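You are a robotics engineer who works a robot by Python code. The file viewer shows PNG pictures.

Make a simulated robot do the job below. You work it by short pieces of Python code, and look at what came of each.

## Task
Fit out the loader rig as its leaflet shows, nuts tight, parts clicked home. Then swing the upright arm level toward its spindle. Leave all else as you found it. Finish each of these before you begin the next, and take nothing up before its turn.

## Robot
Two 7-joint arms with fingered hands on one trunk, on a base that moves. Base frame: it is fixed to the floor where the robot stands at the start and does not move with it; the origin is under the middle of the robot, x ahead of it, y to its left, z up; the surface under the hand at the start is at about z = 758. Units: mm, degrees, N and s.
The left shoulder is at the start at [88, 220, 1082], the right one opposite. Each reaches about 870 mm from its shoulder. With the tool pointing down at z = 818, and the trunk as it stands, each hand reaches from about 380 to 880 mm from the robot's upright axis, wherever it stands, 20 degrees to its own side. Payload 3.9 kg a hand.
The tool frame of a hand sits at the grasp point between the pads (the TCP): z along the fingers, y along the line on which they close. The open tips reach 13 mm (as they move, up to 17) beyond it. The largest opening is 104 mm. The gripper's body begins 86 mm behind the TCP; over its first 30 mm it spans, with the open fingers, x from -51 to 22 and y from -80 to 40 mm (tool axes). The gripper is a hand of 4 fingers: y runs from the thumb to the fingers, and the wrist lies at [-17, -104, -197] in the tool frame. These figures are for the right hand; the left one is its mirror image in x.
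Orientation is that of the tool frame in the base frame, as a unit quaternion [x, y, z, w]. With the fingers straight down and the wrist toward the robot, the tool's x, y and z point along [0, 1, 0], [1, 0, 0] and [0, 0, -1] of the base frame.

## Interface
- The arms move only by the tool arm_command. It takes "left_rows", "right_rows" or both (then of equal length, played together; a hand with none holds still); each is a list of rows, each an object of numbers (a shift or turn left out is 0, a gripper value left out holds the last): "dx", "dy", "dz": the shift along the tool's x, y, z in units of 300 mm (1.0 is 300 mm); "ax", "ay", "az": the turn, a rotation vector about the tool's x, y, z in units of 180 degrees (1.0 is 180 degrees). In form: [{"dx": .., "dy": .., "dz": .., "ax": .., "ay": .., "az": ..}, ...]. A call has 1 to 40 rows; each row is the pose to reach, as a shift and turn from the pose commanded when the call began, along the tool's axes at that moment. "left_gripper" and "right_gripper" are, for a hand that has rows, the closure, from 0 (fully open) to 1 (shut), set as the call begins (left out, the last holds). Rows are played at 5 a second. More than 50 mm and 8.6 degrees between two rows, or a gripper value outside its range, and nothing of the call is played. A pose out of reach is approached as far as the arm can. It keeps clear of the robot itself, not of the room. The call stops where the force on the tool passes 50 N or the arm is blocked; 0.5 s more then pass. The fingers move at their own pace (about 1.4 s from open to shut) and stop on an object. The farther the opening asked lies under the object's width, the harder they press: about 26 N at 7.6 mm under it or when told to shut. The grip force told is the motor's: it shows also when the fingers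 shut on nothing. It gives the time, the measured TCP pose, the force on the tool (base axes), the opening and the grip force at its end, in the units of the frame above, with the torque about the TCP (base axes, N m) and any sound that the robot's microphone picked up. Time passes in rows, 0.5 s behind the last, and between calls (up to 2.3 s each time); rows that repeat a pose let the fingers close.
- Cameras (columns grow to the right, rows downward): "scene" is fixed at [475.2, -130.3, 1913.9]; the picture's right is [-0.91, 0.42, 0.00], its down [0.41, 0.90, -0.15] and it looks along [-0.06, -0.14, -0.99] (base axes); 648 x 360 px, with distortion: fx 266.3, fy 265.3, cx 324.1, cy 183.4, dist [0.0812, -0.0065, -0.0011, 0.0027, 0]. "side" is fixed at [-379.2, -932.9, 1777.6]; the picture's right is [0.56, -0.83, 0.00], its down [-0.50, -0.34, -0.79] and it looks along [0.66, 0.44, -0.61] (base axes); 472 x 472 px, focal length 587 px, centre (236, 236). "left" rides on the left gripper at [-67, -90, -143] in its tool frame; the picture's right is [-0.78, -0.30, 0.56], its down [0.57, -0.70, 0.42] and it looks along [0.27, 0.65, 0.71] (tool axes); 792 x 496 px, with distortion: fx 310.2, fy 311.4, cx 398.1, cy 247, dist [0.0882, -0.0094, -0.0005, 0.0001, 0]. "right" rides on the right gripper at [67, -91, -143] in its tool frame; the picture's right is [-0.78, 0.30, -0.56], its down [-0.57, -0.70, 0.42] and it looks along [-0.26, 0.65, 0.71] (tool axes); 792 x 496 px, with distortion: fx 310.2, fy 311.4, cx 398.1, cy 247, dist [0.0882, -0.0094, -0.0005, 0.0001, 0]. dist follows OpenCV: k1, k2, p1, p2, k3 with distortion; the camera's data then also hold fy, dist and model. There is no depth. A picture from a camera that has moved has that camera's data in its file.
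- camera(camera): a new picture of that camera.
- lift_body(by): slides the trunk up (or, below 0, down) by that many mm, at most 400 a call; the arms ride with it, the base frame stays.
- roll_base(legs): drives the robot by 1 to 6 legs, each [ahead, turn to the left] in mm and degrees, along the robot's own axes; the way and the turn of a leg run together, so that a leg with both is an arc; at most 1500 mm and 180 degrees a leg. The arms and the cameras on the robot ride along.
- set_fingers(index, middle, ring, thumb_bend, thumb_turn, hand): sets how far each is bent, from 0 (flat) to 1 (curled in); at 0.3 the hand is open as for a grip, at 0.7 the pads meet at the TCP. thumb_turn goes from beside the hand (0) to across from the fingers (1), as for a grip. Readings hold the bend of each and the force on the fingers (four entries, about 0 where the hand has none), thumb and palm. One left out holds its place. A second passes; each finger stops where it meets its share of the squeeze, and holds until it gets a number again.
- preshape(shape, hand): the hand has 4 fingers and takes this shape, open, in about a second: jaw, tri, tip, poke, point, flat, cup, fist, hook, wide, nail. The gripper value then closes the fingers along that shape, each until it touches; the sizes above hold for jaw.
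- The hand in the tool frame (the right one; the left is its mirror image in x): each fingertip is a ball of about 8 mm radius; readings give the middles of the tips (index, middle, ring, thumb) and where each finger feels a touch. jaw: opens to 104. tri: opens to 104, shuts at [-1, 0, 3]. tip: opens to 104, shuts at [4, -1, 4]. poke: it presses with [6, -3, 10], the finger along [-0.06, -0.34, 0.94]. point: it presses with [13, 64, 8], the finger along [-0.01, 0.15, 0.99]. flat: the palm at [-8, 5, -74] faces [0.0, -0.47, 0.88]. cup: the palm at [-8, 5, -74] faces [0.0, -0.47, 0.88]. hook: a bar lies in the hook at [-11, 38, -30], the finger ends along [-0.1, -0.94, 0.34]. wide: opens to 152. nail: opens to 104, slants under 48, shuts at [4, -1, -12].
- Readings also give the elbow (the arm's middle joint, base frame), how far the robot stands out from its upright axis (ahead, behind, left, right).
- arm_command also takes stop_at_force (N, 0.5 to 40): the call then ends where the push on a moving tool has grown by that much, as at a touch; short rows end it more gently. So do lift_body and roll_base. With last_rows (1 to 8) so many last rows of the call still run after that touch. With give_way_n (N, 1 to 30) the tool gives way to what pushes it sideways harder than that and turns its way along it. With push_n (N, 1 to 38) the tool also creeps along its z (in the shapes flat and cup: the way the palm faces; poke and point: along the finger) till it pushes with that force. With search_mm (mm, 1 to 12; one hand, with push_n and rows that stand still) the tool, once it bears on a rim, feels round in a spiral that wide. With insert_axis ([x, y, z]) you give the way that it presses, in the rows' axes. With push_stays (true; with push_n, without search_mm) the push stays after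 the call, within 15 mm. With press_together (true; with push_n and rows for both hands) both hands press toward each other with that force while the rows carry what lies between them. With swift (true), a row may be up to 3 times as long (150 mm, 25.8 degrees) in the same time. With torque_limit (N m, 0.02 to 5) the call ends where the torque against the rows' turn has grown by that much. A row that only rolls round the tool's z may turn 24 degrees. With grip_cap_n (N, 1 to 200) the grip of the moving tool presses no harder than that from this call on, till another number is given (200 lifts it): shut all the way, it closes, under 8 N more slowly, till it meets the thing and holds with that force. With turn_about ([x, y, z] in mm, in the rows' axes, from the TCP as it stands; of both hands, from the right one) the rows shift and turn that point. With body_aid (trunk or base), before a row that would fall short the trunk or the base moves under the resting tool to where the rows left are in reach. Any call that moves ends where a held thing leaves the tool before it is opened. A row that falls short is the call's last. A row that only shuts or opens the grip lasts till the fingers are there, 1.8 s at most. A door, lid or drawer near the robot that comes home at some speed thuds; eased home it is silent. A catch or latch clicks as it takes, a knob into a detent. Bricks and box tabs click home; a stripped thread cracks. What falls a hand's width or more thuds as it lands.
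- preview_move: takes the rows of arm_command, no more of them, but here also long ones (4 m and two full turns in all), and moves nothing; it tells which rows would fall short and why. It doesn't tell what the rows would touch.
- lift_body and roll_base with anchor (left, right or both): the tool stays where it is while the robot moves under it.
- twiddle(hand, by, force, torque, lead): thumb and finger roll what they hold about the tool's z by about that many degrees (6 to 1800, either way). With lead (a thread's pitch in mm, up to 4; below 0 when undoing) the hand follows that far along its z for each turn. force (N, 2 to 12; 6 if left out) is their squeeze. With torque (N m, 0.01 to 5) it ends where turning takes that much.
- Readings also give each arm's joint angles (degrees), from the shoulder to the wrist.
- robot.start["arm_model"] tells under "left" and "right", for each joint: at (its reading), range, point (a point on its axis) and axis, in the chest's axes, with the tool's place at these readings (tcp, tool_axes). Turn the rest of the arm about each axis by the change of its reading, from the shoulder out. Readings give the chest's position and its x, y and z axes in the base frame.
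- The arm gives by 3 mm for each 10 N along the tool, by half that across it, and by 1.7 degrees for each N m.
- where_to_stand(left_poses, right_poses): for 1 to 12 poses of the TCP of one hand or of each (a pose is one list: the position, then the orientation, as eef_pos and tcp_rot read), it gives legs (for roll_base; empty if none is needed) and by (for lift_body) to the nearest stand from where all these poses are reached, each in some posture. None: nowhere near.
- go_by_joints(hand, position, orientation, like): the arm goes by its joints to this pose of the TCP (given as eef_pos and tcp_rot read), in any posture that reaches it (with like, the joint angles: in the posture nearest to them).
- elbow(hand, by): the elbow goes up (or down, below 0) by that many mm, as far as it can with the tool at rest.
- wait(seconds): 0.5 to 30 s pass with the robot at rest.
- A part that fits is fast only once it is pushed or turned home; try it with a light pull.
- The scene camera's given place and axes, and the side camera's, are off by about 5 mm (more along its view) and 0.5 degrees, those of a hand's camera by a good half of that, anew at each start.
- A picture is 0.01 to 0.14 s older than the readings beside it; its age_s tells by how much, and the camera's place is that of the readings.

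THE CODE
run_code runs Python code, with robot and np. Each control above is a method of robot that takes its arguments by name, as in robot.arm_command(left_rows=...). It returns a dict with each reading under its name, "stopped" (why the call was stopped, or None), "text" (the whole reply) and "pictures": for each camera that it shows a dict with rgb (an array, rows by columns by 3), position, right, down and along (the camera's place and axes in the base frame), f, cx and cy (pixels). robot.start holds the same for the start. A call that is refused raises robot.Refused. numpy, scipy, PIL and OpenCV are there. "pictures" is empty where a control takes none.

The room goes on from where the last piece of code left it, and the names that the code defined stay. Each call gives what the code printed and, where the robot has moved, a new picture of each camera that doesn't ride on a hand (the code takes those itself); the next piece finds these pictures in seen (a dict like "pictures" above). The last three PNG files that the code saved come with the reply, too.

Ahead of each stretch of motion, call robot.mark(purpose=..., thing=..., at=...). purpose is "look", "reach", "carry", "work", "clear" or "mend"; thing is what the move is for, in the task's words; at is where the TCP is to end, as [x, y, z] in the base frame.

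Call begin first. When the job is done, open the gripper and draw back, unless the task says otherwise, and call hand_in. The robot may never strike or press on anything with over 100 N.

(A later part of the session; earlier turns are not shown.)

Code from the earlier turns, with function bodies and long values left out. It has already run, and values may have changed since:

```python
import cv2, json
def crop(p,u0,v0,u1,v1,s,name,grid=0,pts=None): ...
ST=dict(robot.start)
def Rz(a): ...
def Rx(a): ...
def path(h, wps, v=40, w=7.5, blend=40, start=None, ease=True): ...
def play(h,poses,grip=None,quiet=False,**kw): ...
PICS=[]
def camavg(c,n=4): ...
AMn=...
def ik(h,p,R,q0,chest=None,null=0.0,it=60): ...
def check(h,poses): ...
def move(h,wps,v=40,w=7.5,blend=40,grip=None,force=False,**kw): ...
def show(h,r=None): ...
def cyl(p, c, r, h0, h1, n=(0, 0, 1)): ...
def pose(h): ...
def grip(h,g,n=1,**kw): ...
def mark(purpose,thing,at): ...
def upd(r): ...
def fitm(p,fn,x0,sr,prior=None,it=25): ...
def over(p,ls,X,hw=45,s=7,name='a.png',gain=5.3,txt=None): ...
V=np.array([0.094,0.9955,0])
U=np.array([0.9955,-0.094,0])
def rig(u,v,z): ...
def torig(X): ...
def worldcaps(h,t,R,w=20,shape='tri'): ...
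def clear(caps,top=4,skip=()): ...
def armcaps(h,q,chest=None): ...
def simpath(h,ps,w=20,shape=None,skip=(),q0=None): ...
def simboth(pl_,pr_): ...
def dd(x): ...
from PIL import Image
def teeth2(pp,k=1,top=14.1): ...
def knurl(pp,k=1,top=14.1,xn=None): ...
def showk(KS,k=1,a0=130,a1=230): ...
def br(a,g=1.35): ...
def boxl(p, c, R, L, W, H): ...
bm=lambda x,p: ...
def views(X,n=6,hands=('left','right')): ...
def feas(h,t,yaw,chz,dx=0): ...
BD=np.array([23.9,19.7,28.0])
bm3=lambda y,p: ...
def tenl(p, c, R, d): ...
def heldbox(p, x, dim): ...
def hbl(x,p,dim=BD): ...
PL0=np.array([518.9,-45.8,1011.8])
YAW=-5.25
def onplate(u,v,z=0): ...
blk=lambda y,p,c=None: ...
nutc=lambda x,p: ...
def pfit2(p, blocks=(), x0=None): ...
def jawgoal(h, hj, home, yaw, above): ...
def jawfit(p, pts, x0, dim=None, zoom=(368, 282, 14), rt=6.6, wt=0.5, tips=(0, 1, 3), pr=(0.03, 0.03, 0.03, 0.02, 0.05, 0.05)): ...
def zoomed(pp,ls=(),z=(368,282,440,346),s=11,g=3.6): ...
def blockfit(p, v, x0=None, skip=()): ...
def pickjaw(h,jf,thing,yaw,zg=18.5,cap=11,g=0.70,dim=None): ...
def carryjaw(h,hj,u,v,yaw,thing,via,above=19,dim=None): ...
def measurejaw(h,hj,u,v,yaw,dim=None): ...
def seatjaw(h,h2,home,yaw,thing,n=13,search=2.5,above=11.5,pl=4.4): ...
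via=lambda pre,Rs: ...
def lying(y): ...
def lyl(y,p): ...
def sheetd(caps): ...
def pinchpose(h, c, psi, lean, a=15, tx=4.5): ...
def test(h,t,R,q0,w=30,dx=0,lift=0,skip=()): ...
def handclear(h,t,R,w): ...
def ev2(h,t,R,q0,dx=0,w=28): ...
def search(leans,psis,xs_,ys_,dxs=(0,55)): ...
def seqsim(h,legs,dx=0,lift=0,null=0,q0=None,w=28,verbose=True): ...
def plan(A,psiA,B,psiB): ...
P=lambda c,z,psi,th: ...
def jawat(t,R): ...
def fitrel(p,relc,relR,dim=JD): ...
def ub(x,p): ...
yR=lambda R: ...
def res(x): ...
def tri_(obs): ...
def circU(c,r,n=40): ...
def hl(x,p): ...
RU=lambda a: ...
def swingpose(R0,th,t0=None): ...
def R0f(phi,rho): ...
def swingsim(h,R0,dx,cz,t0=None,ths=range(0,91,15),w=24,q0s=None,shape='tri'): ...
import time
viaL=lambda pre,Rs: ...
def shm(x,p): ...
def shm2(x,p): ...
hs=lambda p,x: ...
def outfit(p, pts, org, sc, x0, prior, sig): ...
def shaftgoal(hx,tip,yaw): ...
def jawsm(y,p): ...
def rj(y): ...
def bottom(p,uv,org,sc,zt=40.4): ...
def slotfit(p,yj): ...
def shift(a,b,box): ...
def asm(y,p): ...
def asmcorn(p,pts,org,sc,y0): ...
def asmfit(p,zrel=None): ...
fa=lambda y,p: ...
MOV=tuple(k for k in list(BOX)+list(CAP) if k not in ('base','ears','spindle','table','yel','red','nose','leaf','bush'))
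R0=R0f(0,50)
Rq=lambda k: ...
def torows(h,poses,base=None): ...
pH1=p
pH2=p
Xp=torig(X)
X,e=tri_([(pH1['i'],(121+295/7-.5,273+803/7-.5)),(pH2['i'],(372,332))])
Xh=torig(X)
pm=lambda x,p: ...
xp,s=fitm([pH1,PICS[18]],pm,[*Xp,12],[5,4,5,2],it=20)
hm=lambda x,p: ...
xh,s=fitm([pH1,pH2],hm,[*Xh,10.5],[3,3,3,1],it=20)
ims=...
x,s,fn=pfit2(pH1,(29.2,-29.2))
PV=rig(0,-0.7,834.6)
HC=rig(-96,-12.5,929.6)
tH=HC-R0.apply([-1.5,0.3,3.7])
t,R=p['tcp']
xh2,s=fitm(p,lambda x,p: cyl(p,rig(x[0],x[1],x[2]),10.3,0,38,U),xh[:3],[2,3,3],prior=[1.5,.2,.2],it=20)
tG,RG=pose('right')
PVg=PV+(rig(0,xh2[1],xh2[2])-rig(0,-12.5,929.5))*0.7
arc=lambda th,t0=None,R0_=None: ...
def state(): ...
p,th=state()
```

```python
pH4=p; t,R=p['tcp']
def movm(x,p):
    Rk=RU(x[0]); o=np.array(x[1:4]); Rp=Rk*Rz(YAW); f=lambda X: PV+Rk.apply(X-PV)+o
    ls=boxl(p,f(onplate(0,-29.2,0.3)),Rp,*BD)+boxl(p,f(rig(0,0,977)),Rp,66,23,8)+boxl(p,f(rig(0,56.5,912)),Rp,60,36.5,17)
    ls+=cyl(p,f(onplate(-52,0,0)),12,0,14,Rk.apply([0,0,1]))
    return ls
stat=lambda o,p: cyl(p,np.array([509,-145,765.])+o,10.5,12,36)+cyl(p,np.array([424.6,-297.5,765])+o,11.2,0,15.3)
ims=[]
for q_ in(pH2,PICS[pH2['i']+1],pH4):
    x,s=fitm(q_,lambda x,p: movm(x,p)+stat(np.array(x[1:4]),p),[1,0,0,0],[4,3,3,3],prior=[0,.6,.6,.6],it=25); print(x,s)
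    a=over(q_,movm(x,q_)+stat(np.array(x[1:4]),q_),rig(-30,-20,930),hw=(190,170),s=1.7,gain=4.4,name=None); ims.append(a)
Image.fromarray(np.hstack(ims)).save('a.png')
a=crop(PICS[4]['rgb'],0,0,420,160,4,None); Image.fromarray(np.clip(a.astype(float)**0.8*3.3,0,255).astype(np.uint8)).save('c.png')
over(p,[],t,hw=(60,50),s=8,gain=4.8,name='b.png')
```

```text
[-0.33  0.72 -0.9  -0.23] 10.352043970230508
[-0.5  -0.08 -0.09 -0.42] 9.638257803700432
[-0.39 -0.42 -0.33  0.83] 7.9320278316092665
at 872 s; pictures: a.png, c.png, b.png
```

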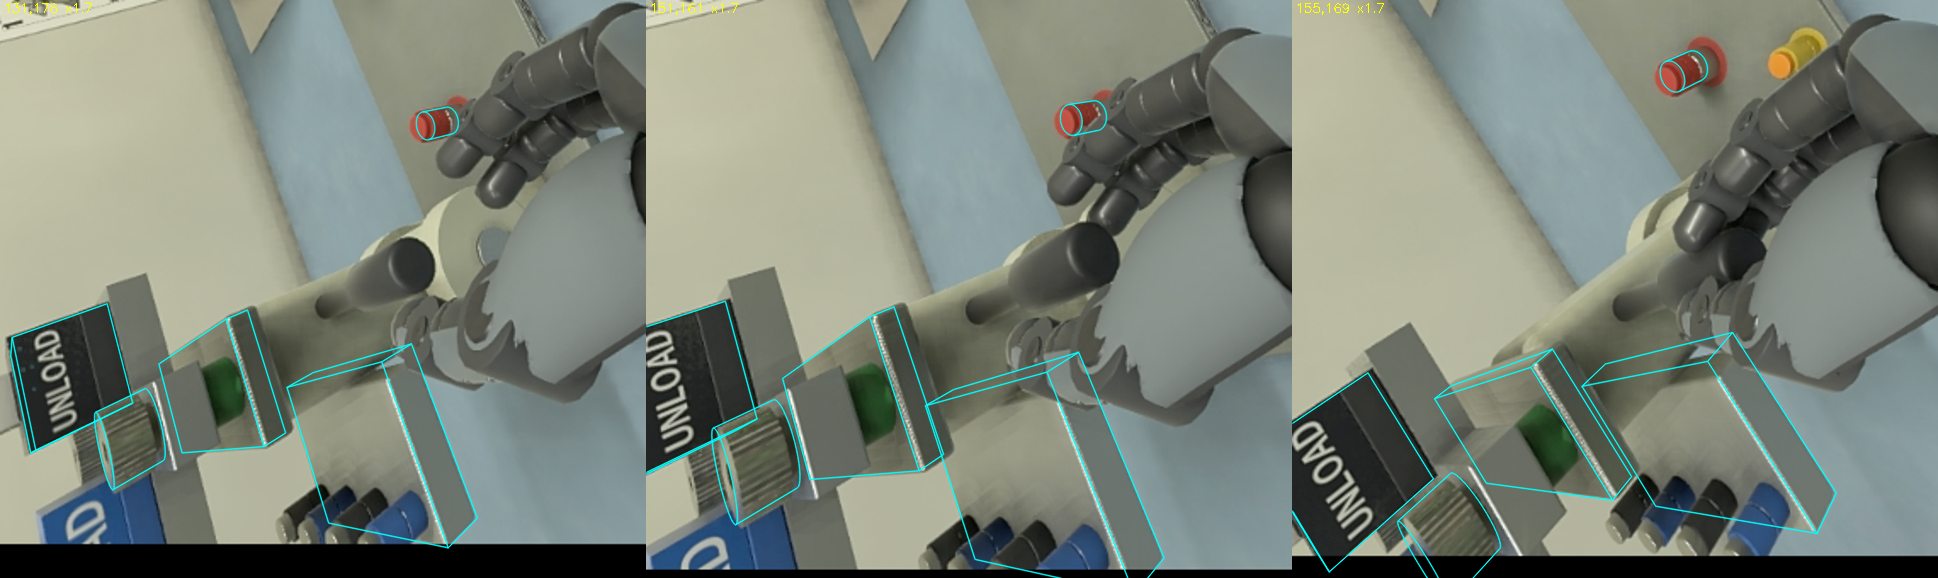

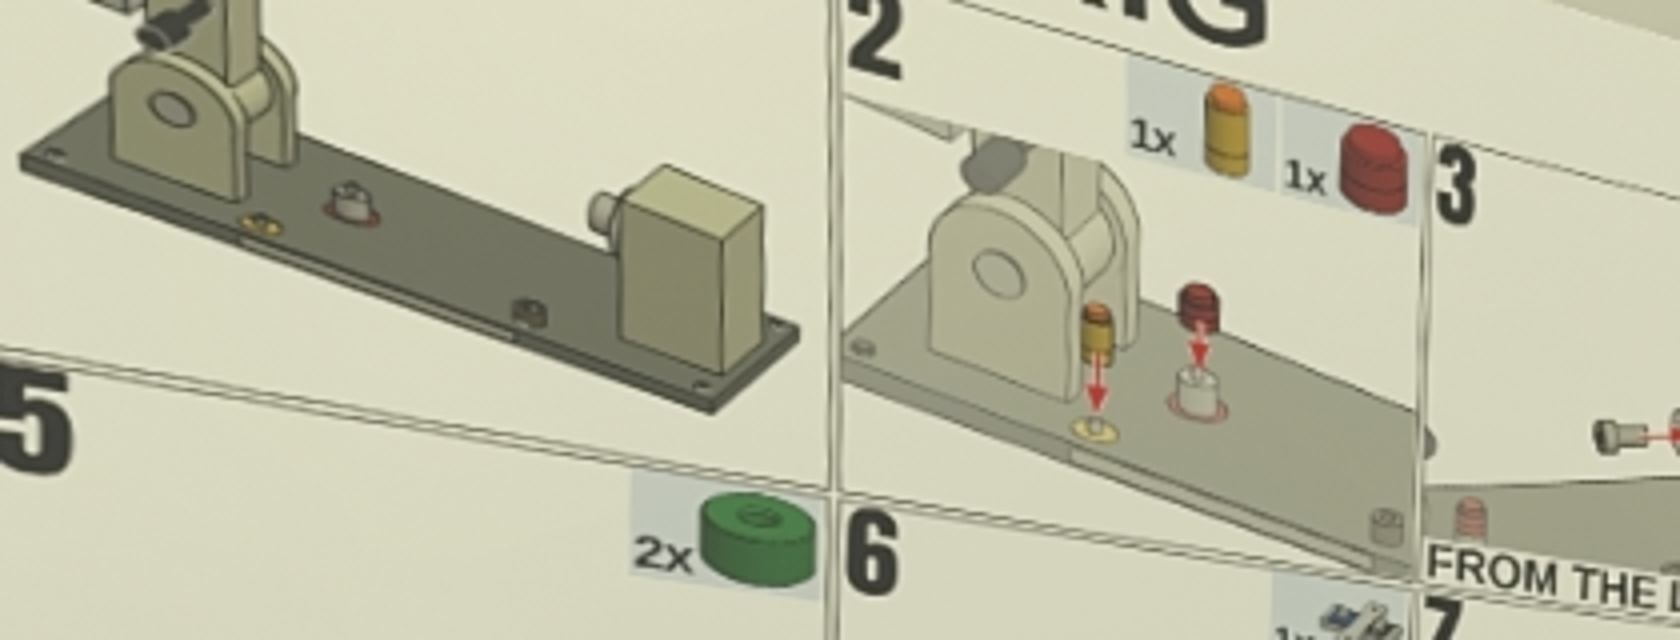

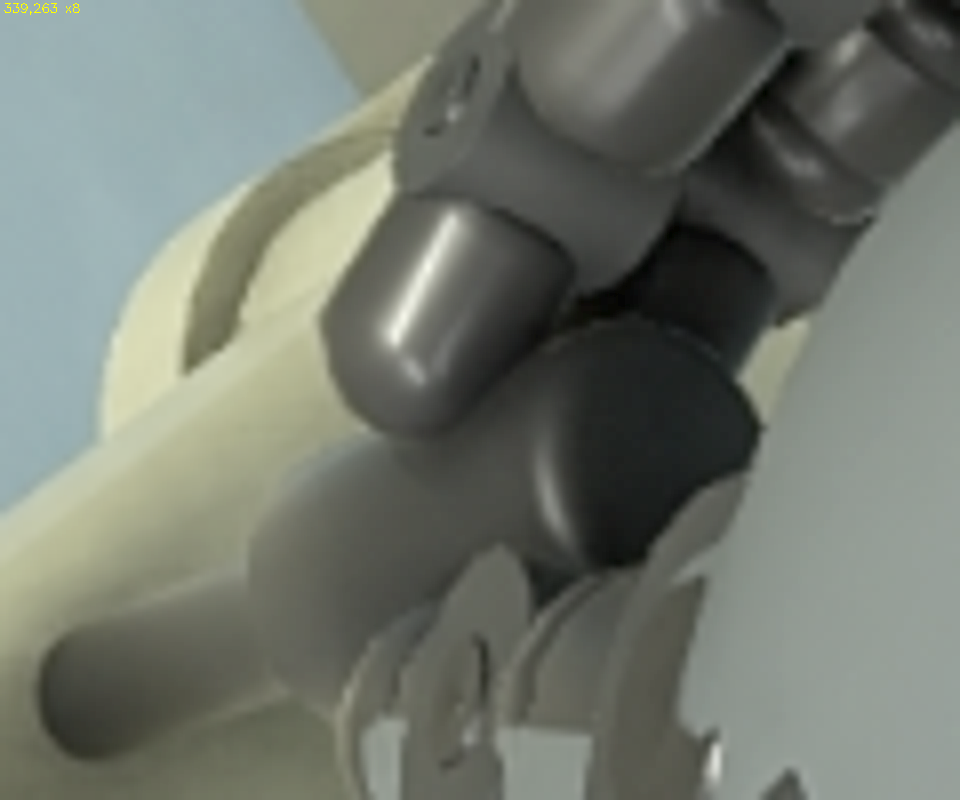

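```python
print(AMn['right'][5]); T0=time.time()
PV=rig(0,-0.7,834.6); HC=rig(-96,-12.5,929.6)
for phi in(-20,-10,0,10):
    for beta in(-15,0,15):
        for rho in(5,20):
            R0_=R0f(phi,rho)*Rx(beta); t0_=HC-R0_.apply([-1.5,0,3.7])
            o=swingsim('right',R0_,-200,1125,t0=t0_,ths=(0,20,45,68,90),q0s=[[106,27,-120,108,50,-90,-90]],w=14)
            if o: print(phi,beta,rho,o)
print(time.time()-T0)
```

```text
[[ -66.  170.]
 [ -23.  147.]
 [-147.  147.]
 [   2.  144.]
 [-164.  164.]
 [-115.  115.]
 [-172.  172.]]
-20 -15 5 (14, (23, 'tip1', 'yel', 90), [113, 7, -126, 89, 82, -101, -128], [66, 68, -97, 118, 22, -42, -91])
-20 -15 20 (20, (23, 'tip1', 'yel', 90), [113, 17, -120, 96, 78, -95, -121], [55, 71, -89, 116, 11, -26, -81])
-20 0 5 (20, (20, 'tip1', 'yel', 90), [114, 18, -126, 104, 64, -95, -124], [53, 66, -92, 113, -11, -41, -73])
-20 0 20 (21, (20, 'tip1', 'yel', 90), [109, 28, -120, 109, 57, -92, -117], [41, 66, -81, 108, -28, -29, -55])
-20 15 5 (23, (14, 'palm', 'table', 90), [106, 32, -124, 114, 39, -92, -126], [42, 61, -86, 104, -40, -43, -56])
-20 15 20 (23, (8, 'palm', 'table', 90), [98, 40, -117, 116, 29, -90, -120], [35, 59, -78, 99, -56, -37, -35])
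-10 -15 5 (11, (22, 'tip1', 'yel', 90), [111, 4, -129, 86, 79, -104, -119], [69, 64, -99, 118, 23, -51, -81])
-10 -15 20 (17, (22, 'tip1', 'yel', 90), [112, 12, -123, 93, 77, -98, -111], [60, 68, -92, 117, 14, -36, -72])
-10 0 5 (16, (19, 'tip1', 'yel', 90), [112, 13, -130, 101, 62, -99, -114], [58, 61, -97, 114, -5, -54, -68])
-10 0 20 (19, (19, 'tip1', 'yel', 90), [109, 21, -124, 105, 56, -96, -107], [50, 64, -89, 112, -17, -43, -53])
-10 15 5 (16, (15, 'palm', 'table', 90), [104, 27, -128, 110, 34, -99, -118], [46, 56, -91, 105, -30, -57, -59])
-10 15 20 (18, (12, 'palm', 'table', 90), [97, 34, -121, 112, 26, -97, -112], [41, 56, -85, 103, -40, -51, -43])
0 -15 5 (7, (20, 'tip1', 'yel', 90), [108, 0, -132, 82, 77, -108, -111], [73, 59, -101, 117, 27, -59, -71])
0 -15 20 (13, (20, 'tip1', 'yel', 90), [110, 7, -126, 88, 77, -102, -103], [65, 65, -95, 118, 19, -45, -65])
0 0 5 (11, (18, 'tip1', 'yel', 90), [110, 8, -134, 97, 61, -104, -106], [64, 55, -101, 113, 2, -65, -61])
0 0 20 (15, (18, 'tip1', 'yel', 90), [108, 14, -128, 100, 57, -100, -98], [57, 60, -95, 114, -6, -54, -50])
0 15 5 (9, (16, 'tip1', 'yel', 90), [101, 21, -132, 105, 31, -106, -111], [50, 50, -93, 105, -21, -70, -59])
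0 15 20 (11, (16, 'f1', 'yel', 90), [96, 26, -125, 106, 26, -104, -104], [45, 52, -88, 105, -27, -63, -46])
10 -15 5 (2, (19, 'tip1', 'yel', 90), [103, -3, -134, 75, 73, -113, -105], [77, 54, -103, 115, 33, -66, -62])
10 -15 20 (9, (19, 'tip1', 'yel', 90), [107, 2, -128, 81, 76, -106, -96], [70, 61, -97, 117, 26, -53, -57])
10 0 5 (5, (17, 'tip1', 'yel', 90), [105, 4, -137, 90, 59, -110, -100], [71, 49, -105, 111, 12, -74, -53])
10 0 20 (10, (17, 'tip1', 'yel', 90), [106, 8, -132, 93, 59, -105, -91], [65, 55, -99, 114, 4, -64, -45])
10 15 5 (2, (15, 'f1', 'yel', 90), [97, 17, -134, 98, 28, -113, -107], [52, 44, -93, 102, -13, -82, -58])
10 15 20 (5, (14, 'f1', 'yel', 90), [96, 19, -129, 99, 28, -110, -96], [51, 47, -91, 105, -15, -75, -45])
9.960275650024414
at 872 s; pictures: none, as the robot has not moved
```

```python
t,R=pose('right'); HCg=rig(-95,xh2[1],xh2[2]+0.8); R1=R0f(-8,7); b=np.array([-1.0,0.0,3.7]); t1=HCg-R1.apply(b)
tc_=HCg-R.apply(b)
ps=[((t+tc_)/2,R),(tc_,R)]+path('right',[(t1,R1)],v=10,w=8.2,start=(tc_,R))
allp=ps+[swingpose(R1,th,t1) for th in range(8,91,8)]+[swingpose(R1,90,t1)]
print(robot.preview_move(right_rows=torows('right',allp))['text'][:300]); simpath('right',ps,41,'tri',skip=('handle',)); simboth([pose('left')],ps)
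mark('reach','handle of the upright arm',t1)
r=play('right',ps,grip=0.6); print(ST['right_joint angles'])
p=camavg('right',8); t,R=p['tcp']
xh3,s=fitm(p,lambda x,p: cyl(p,rig(x[0],x[1],x[2]),10.3,0,38,U),xh2,[2,3,3],prior=[1.5,.2,.2],it=20); print(xh3,s,'handle in tool',R.inv().apply(rig(torig(t)[0]+3.7,xh3[1],xh3[2])-t),p['tips'])
over(p,hm([*xh3,10.3],p),HC,hw=(62,55),s=7,gain=4.4); Image.fromarray(np.clip(p['rgb'].astype(float)**0.75*4.2,0,255).astype(np.uint8)).save('b.png')
```

```text
every row is in reach
right fingertips at the last pose, as now bent (base frame): [[414.0, -142.0, 818.0], [416.0, -123.0, 812.0], [348.0, -109.0, 829.0], [416.0, -130.0, 842.0]]
sim right 11 rows [(28, 'tip3', 'shelf', 8), (29, 'tip3', 'top', 1), (38, 'tip3', 'g1', 1)] margin 14 [110, 14, -129, 101, 59, -101, -113]
between arms 178 at 10 of 11
right pos [421.21 -52.15 930.92] z [0.987, -0.08, -0.141] yaw -95.7 F [-0.2, -0.1, -0.4] w 43.2 gf 0.0 t 874.5
[110.3, 14.3, -129.2, 100.9, 59.6, -100.7, -112.4]
[-113.07  -12.35  930.68] 11.697084798274604 handle in tool [-0.19 -3.87  3.76] [[  8.9  29.2   3.8]
 [-11.5  28.3   3.1]
 [-29.9  -6.8 -54.4]
 [  0.3 -30.2   3.3]]
at 874 s; pictures: scene, side, a.png, b.png
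```

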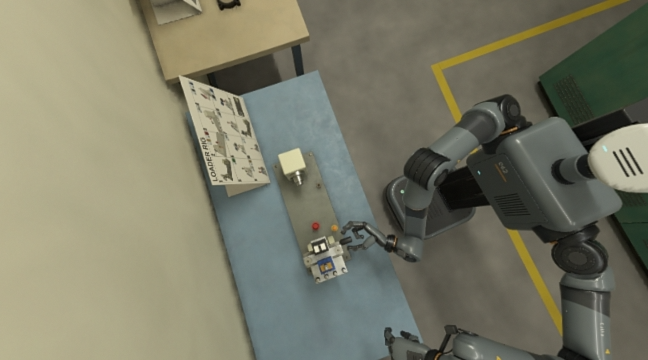

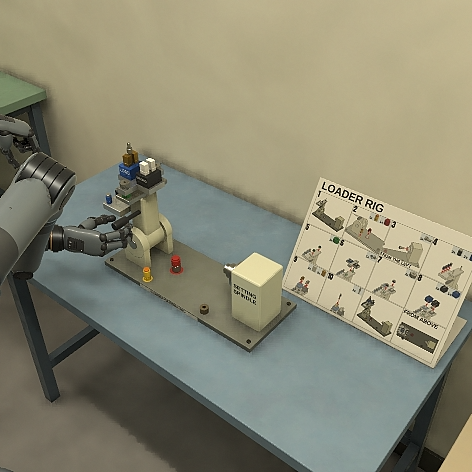

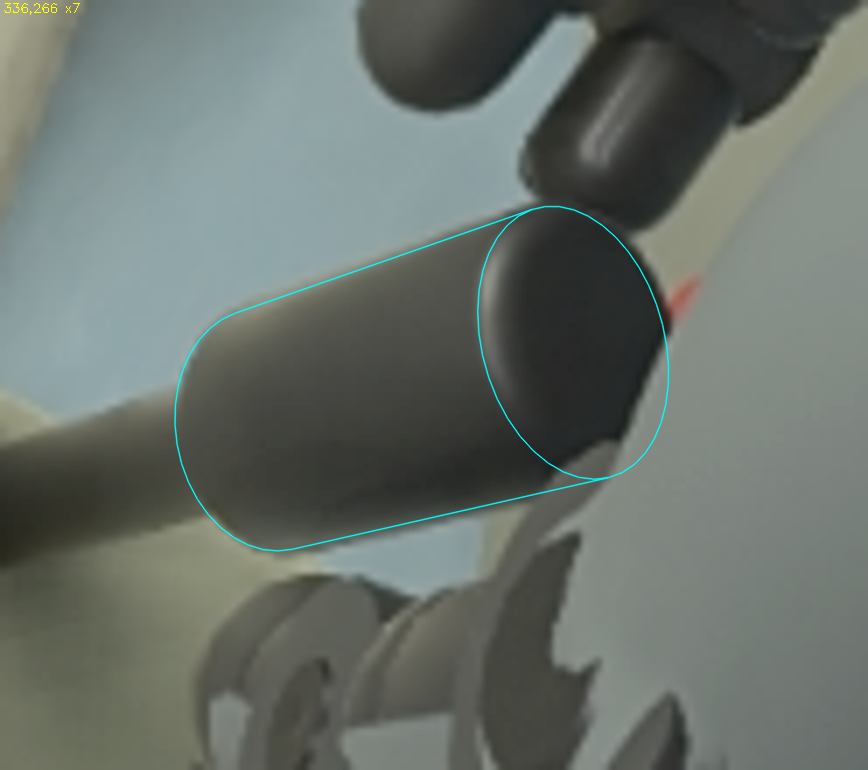

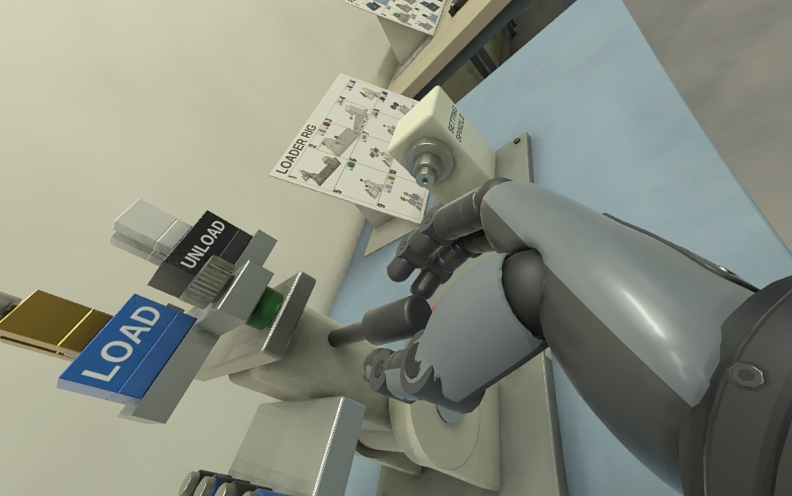

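```python
sh=R.apply([0.3,-3.3,0])
r=play('right',[(t+sh,R)]*6,grip=1.0,grip_cap_n=40); print(ST['right_fingertips'],ST['right_finger forces'],ST['right_touch'])
tG,RG=pose('right'); Hn=rig(-95,xh3[1],xh3[2]); PVg=PV+(Hn-rig(-95,-12.5,929.6))*0.7
rad=Hn-PVg; rad-=U*(rad@U); tan0=np.cross(U,rad/np.linalg.norm(rad)); print(tan0,RG.apply([0,1,0]))
lead=lambda th,l: (arc(th)[0]+RU(th).apply(tan0)*l,arc(th)[1])
mark('work','upright arm',arc(90)[0])
r=play('right',[lead(0,4),lead(0,9),lead(0,14),lead(2,16),lead(4,17),lead(6.5,18),lead(9,18),lead(11.5,18),lead(14,18)],stop_at_force=38)
p,th=state()
x,s=fitm(p,lambda x,p: movm(x,p)+stat(np.array(x[1:4]),p),[max(th-2,0),0,0,0],[6,3,3,3],prior=[0,.8,.8,.8],it=25); print(x,s)
over(p,movm(x,p)+stat(np.array(x[1:4]),p),rig(-30,-20,930),hw=(250,200),s=2,gain=4.4)
```

```text
right pos [421.33 -47.21 929.77] z [0.986, -0.079, -0.144] yaw -95.6 F [-0.2, -0.8, -0.2] w 16.5 gf 14.4 t 876.1
[[8.4, 16.3, 3.4], [-10.8, 14.0, 4.0], [-29.9, -6.8, -54.4], [0.6, -17.6, 3.4]] [0.9, 0.5, 0.0, 0.0, 1.0, 0.1] [[4.8, 11.2, 4.4], [-7.1, 8.4, 3.5], None, [1.0, -10.0, 2.9]]
[-0.09 -0.99 -0.12] [-0.1  -0.99 -0.12]
right pos [417.13 -73.71 923.77] z [0.992, -0.027, -0.121] yaw -94.4 F [1.2, 21.0, 8.3] w 10.8 gf 25.7 t 878.5
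angle 16.5 hand turn 14.6 radius 96.0 (95.0) Ft -22.6 Fr -0.6 Fu -0.8 [0.06, -0.12, 0.1] [3.0, 5.0, 0.1, 0.0, 29.6, 0.0] [[4.6, -0.4, 1.2], [-8.6, -1.7, 0.1], None, [-1.3, -20.9, 2.3]]
[ 9.64 -0.46  0.15 -0.01] 7.162339553925244
at 878 s; pictures: scene, side, b.png, a.png
```

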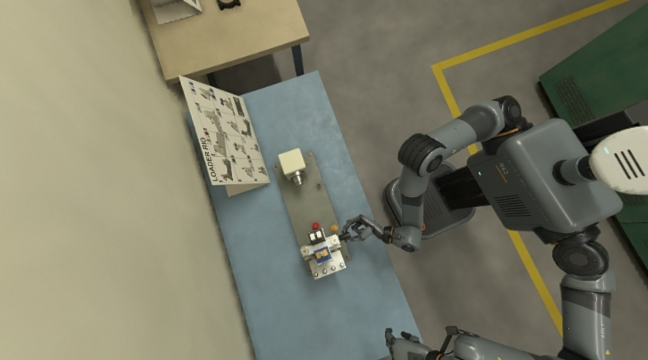

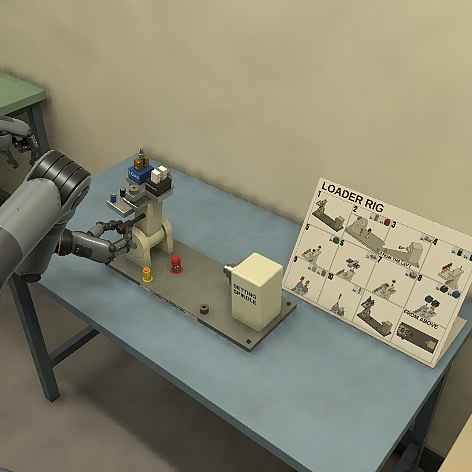

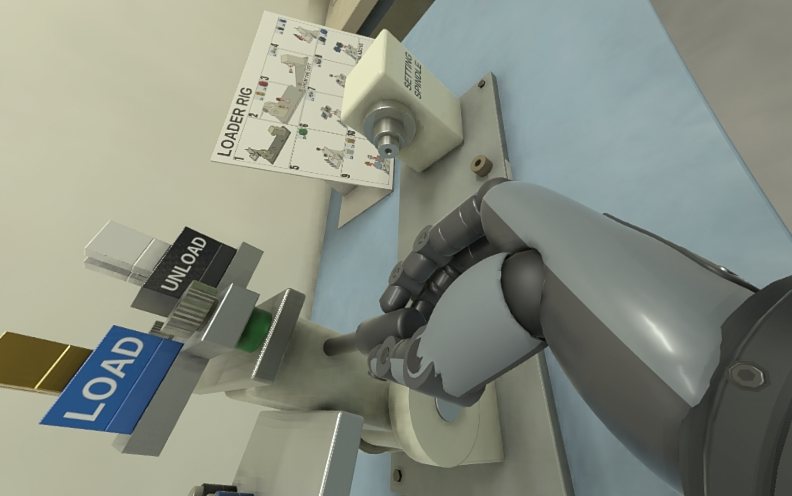

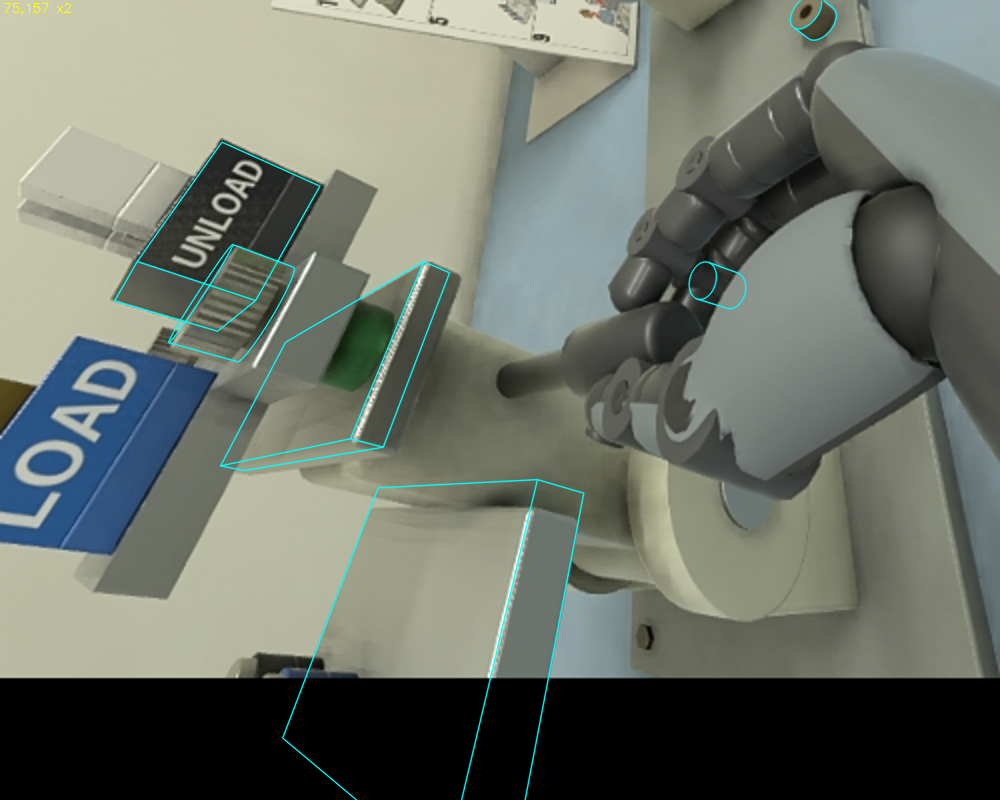

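```python
cmd=lead(14,18)
ths=np.r_[16,np.arange(20,70,4.0),71]; ps=[lead(a,18-(a-14)/57*7) for a in ths]
rows=torows('right',ps,base=cmd); print(robot.preview_move(right_rows=rows)['text'][:200])
r=upd(robot.arm_command(right_rows=rows)); show('right',r); cmd=ps[-1]; print(ST['right_joint angles'])
p,th=state()
x,s=fitm(p,lambda x,p: movm(x,p),[th-3,0,0,0],[7,3,3,3],prior=[0,1,1,1],it=25); print(x,s)
over(p,movm(x,p),t+[0,-60,-60],hw=(330,240),s=1.6,gain=4.4)
```

```text
every row is in reach
right fingertips at the last pose, as now bent (base frame): [[415.0, -139.0, 842.0], [414.0, -121.0, 840.0], [349.0, -103.0, 846.0], [418.0, -123.0, 870.0]]
right pos [ 413.08 -130.64  845.06] z [0.998, 0.047, -0.032] yaw -96.1 F [-3.7, -0.2, 2.3] w 12.3 gf 25.4 t 881.9
[92.3, 51.6, -126.9, 117.4, 13.5, -63.7, -61.3]
angle 77.7 hand turn 71.2 radius 95.1 (95.0) Ft -2.2 Fr 0.8 Fu -3.7 [0.15, 0.02, -0.03] [11.8, 13.6, 0.1, 0.0, 24.4, 0.0] [[4.4, 5.0, 2.0], [-7.8, 2.3, 2.2], None, [0.4, -15.2, 3.3]]
[73.51  0.02  1.47 -0.47] 6.454847755814616
at 882 s; pictures: scene, side, b.png, a.png
```

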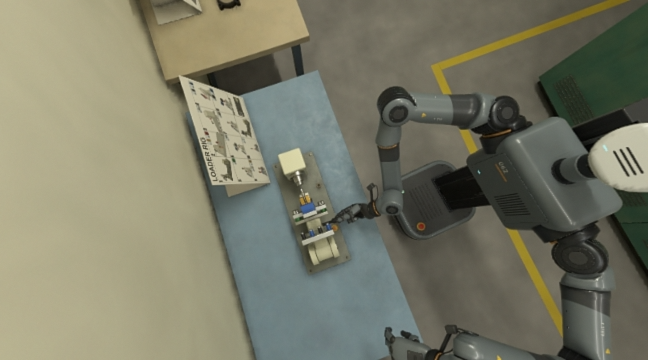

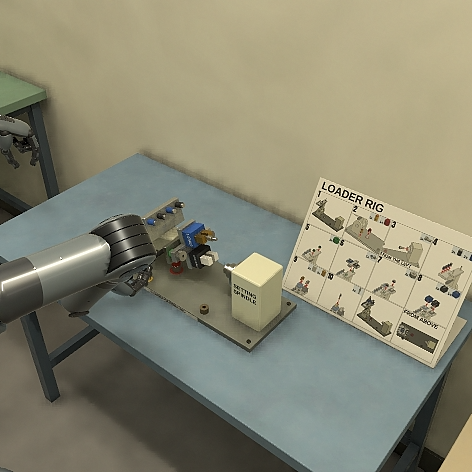

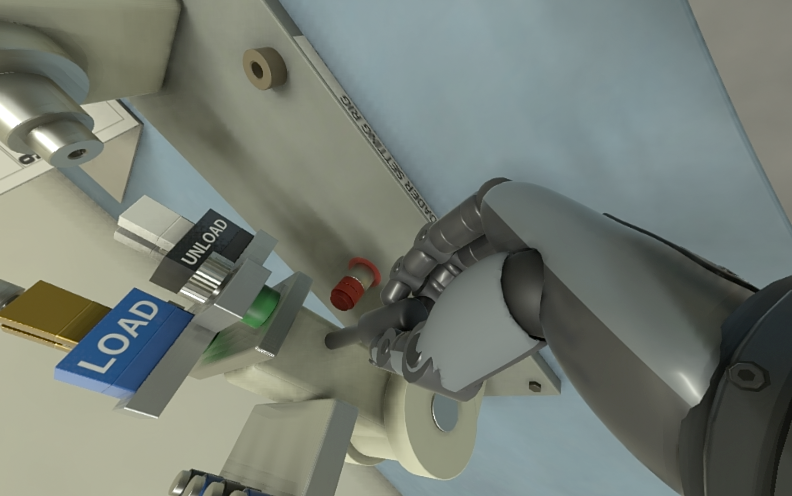

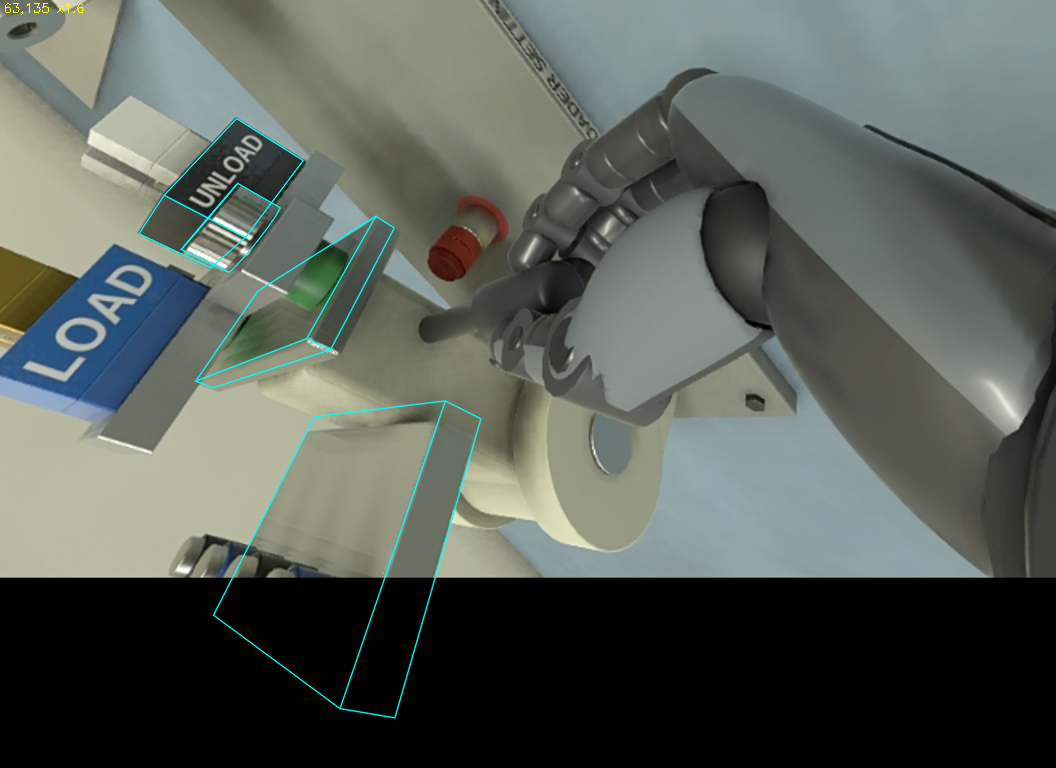

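```python
ths=[74,77,80,83,85,86.5,88,89.5,91,92.5,94]; ps=[lead(a,11) for a in ths]
rows=torows('right',ps,base=cmd); print(robot.preview_move(right_rows=rows)['text'][:200]); print(clear(worldcaps('right',*ps[-2],14,'tri')+armcaps('right',ik('right',*ps[-2],ST['right_joint angles'],null=1)[0]),3,MOV))
r=upd(robot.arm_command(right_rows=rows,stop_at_force=9)); show('right',r); print(ST['right_joint angles'])
p,th=state()
x,s=fitm(p,lambda x,p: movm(x,p)+stat(np.array(x[1:4]),p)[4:],[89,0,0,0],[5,3,3,3],prior=[0,1,1,1],it=25); print(x,s)
over(p,movm(x,p),t+[0,-80,-100],hw=(330,240),s=1.6,gain=4.4)
```

```text
every row is in reach
right fingertips at the last pose, as now bent (base frame): [[418.0, -133.0, 797.0], [416.0, -115.0, 803.0], [349.0, -102.0, 816.0], [418.0, -131.0, 828.0]]
[('tip1', 'yel', 9), ('f0', 'table', 13), ('f0', 'base', 17)]
right pos [ 413.65 -130.4   815.88] z [0.999, 0.047, 0.025] yaw 83.9 F [-3.2, -1.1, 2.0] w 12.8 gf 26.0 t 884.5
  > stopped in row 11 (right hand): the force on the tool changed by as much as was asked; the commanded pose now lies on the row's line, as far along as the tool got
[80.3, 57.3, -121.4, 112.6, -7.2, -52.2, -42.3]
angle 95.2 hand turn 92.1 radius 96.3 (95.0) Ft -2.2 Fr 1.0 Fu -3.1 [0.08, -0.05, 0.06] [11.8, 15.3, 0.1, 0.0, 24.1, 0.0] [[4.9, 4.3, 0.9], [-7.7, 2.6, 4.3], None, [-2.5, -15.6, 2.7]]
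[90.32 -0.46  0.86 -0.03] 7.065829648545206
at 884 s; pictures: scene, side, b.png, a.png
```

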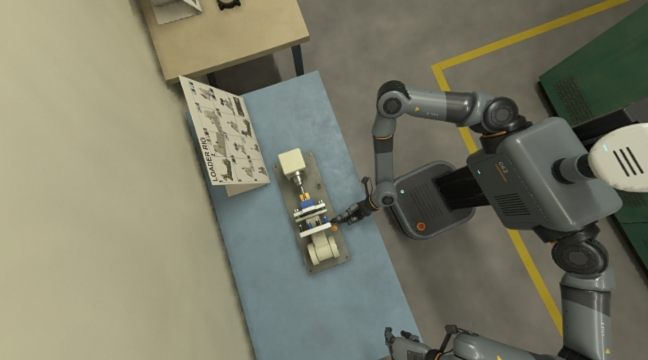

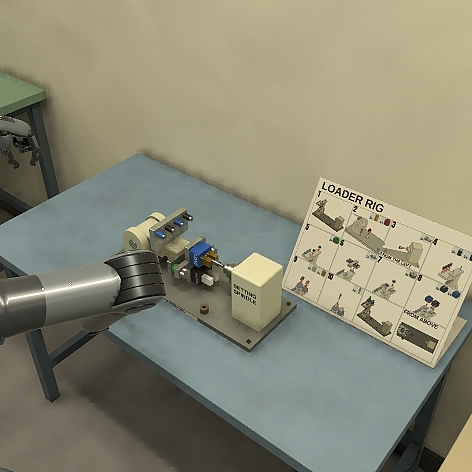

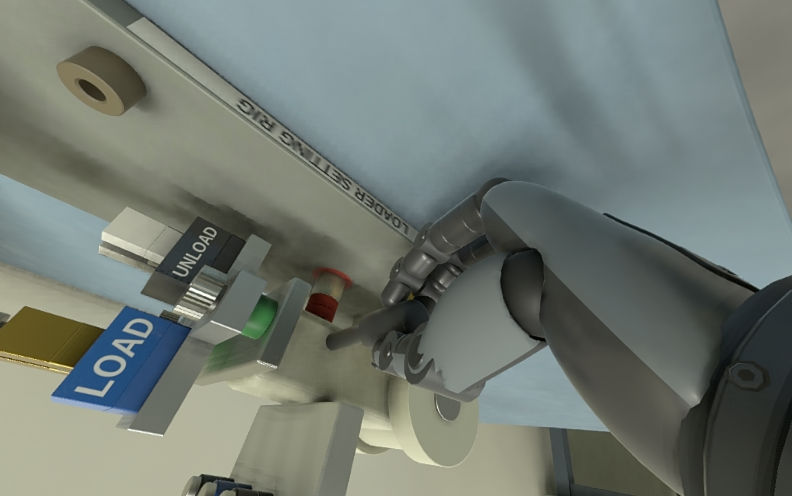

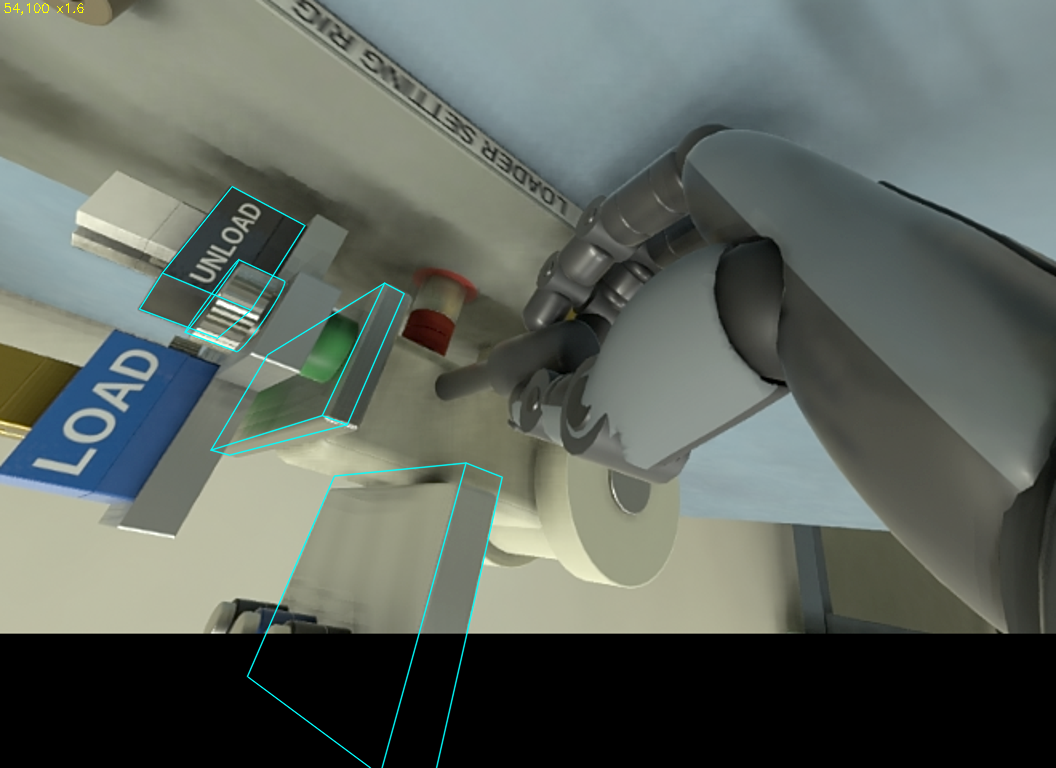

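```python
t,R=pose('right'); ta=t+[0,0,5]+U*-1
end=ta-U*95+[0,0,85]
ps=[(t+[0,0,2.5],R),(ta,R),(ta-U*5,R)]+path('right',[(ta-U*50+[0,0,5],R),(end,RU(-12)*R)],v=24,w=6,blend=20,start=(ta-U*5,R))
print(min((clear(worldcaps('right',tt,RR,35,'tri'),1,MOV)[0] for tt,RR in ps),key=lambda a:a[2])); assert check('right',ps)
mark('clear','upright arm',end)
r=play('right',ps,grip=0.66); print(ST['right_joint angles'])
p=camavg('right',8); t,R=p['tcp']; pF=p
Image.fromarray(np.clip(cv2.resize(p['rgb'],None,fx=2,fy=2,interpolation=cv2.INTER_CUBIC).astype(float)**0.75*4.2,0,255).astype(np.uint8)).save('b.png')
x,s=fitm(p,lambda x,p: movm(x,p)+stat(np.array(x[1:4]),p)[4:],[90,0,0,0],[4,3,3,3],prior=[0,1,1,1],it=25); print(x,s)
ps_=camavg('side',6); a=crop(ps_['rgb'],95,190,300,350,6,None); Image.fromarray(np.clip(a.astype(float)**0.8*3.3,0,255).astype(np.uint8)).save('a.png')
```

```text
('tip1', 'yel', 8)
right pos [ 319.18 -122.62  904.91] z [0.999, 0.054, -0.006] yaw -94.3 F [0.6, 0.0, 0.4] w 36.1 gf 0.1 t 887.0
[92.6, 65.3, -124.2, 140.9, 6.7, -72.9, -57.7]
[90.46  0.56  0.52 -0.48] 9.096287678807546
at 887 s; pictures: scene, side, b.png, a.png
```

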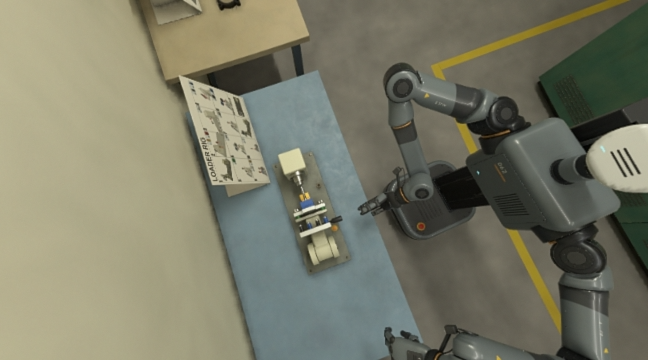

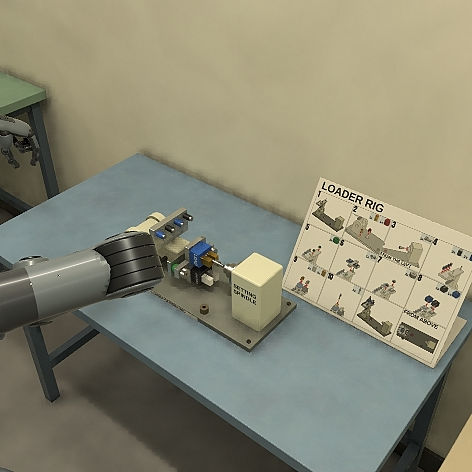

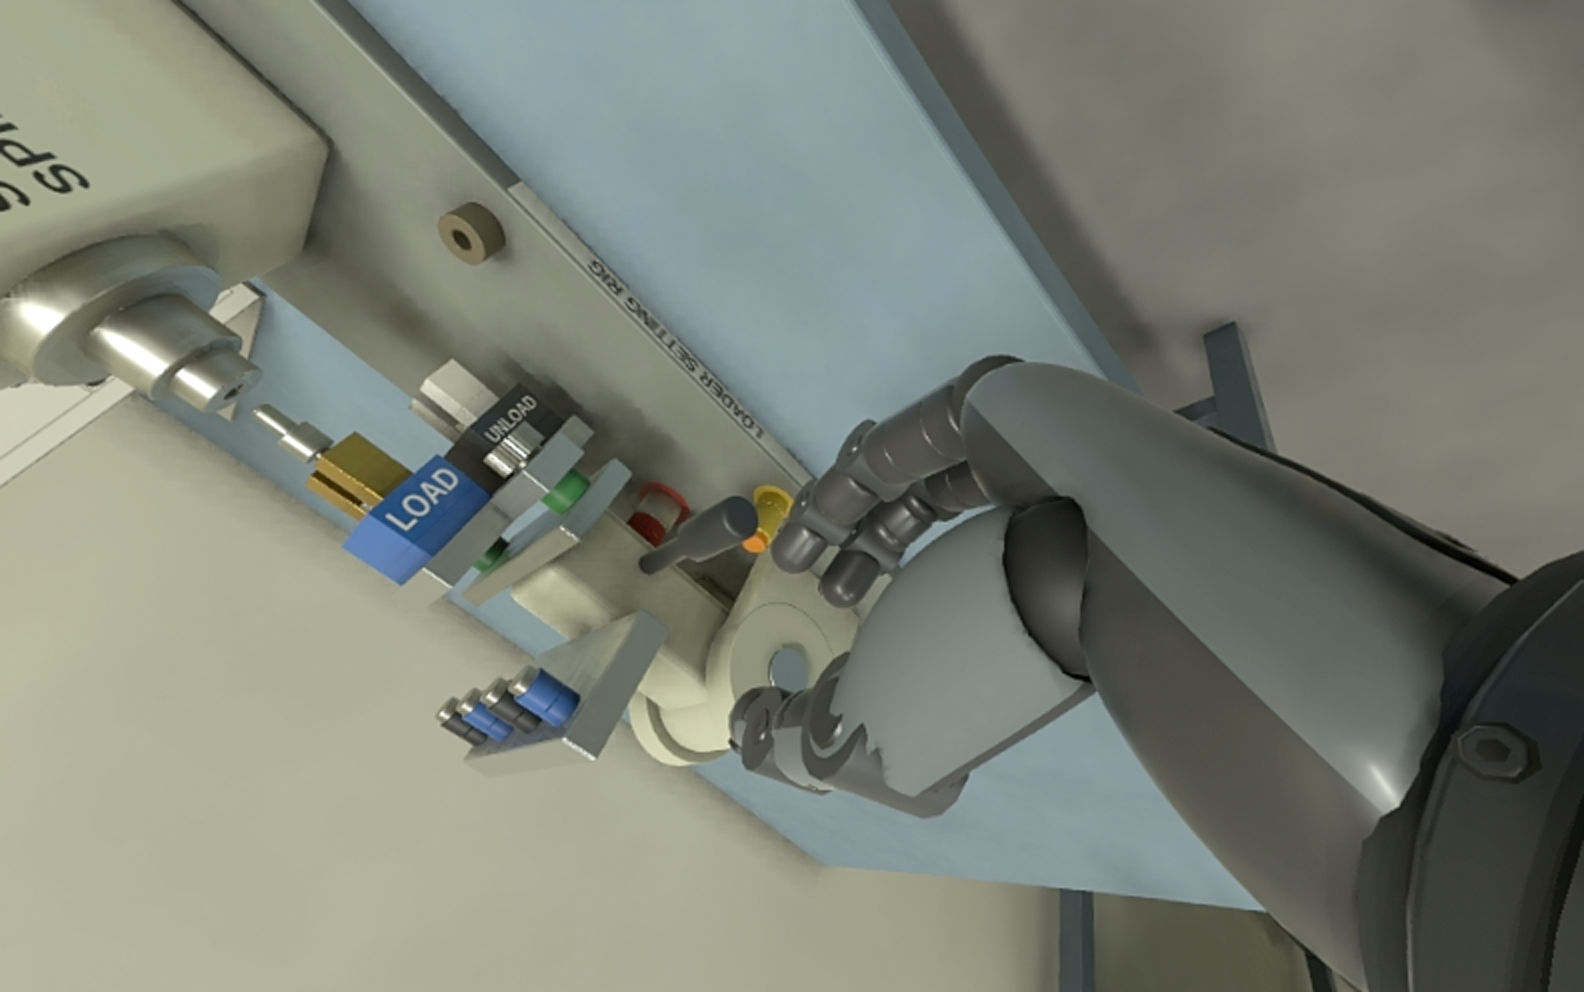

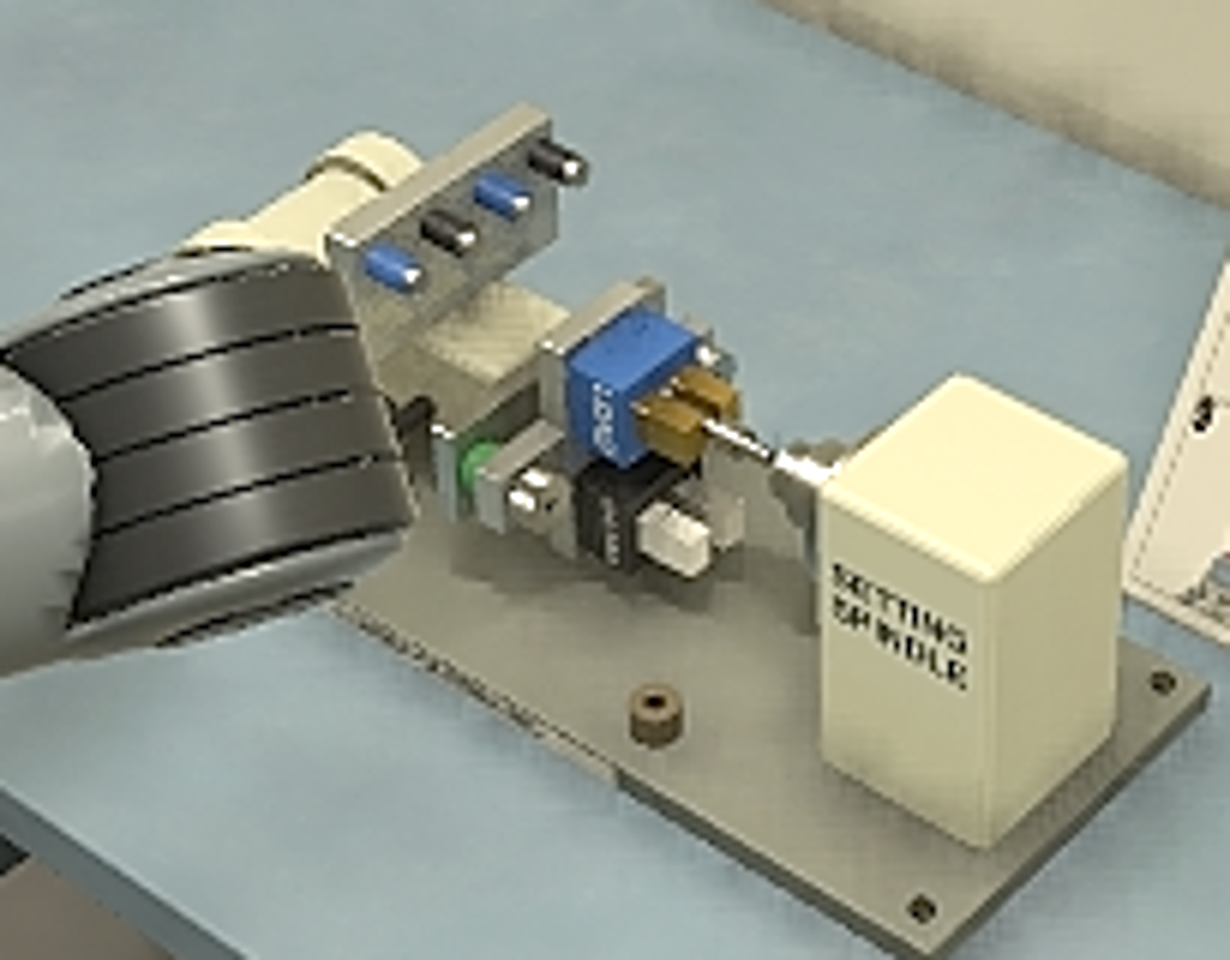

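```python
p=camavg('right',8)
a=crop(p['rgb'],40,130,340,320,5,None); Image.fromarray(np.clip(a.astype(float)**0.75*4.2,0,255).astype(np.uint8)).save('a.png')
s0=robot.start['pictures']; sc=camavg('scene',4); sd=camavg('side',4)
A=np.hstack([s0['scene']['rgb'],sc['rgb']]); B_=np.hstack([s0['side']['rgb'],sd['rgb']]); B_=np.pad(B_,((0,0),(0,A.shape[1]-B_.shape[1]),(0,0)))
Image.fromarray(cv2.resize(np.vstack([A,B_]).astype(np.uint8),None,fx=1.4,fy=1.4,interpolation=cv2.INTER_CUBIC)).save('b.png')
x,s=fitm(p,lambda x,p: movm(x,p)+stat(np.array(x[1:4]),p)[4:]+boxl(p,PV+RU(x[0]).apply(onplate(0,29.2,0.3)-PV)+x[1:4],RU(x[0])*Rz(YAW),*BD),[90,0,0,0],[4,3,3,3],prior=[0,1,1,1],it=25); print(x,s)
print(ST['right_force'],ST['left_force'],ST['right_gripper_width'],ST['left_gripper_width'])
```

```text
[89.89  0.26  0.55  0.15] 9.622948741502976
[0.6, 0.0, 0.4] [-0.2, -0.6, -0.5] 36.1 25.0
at 887 s; pictures: a.png, b.png
```

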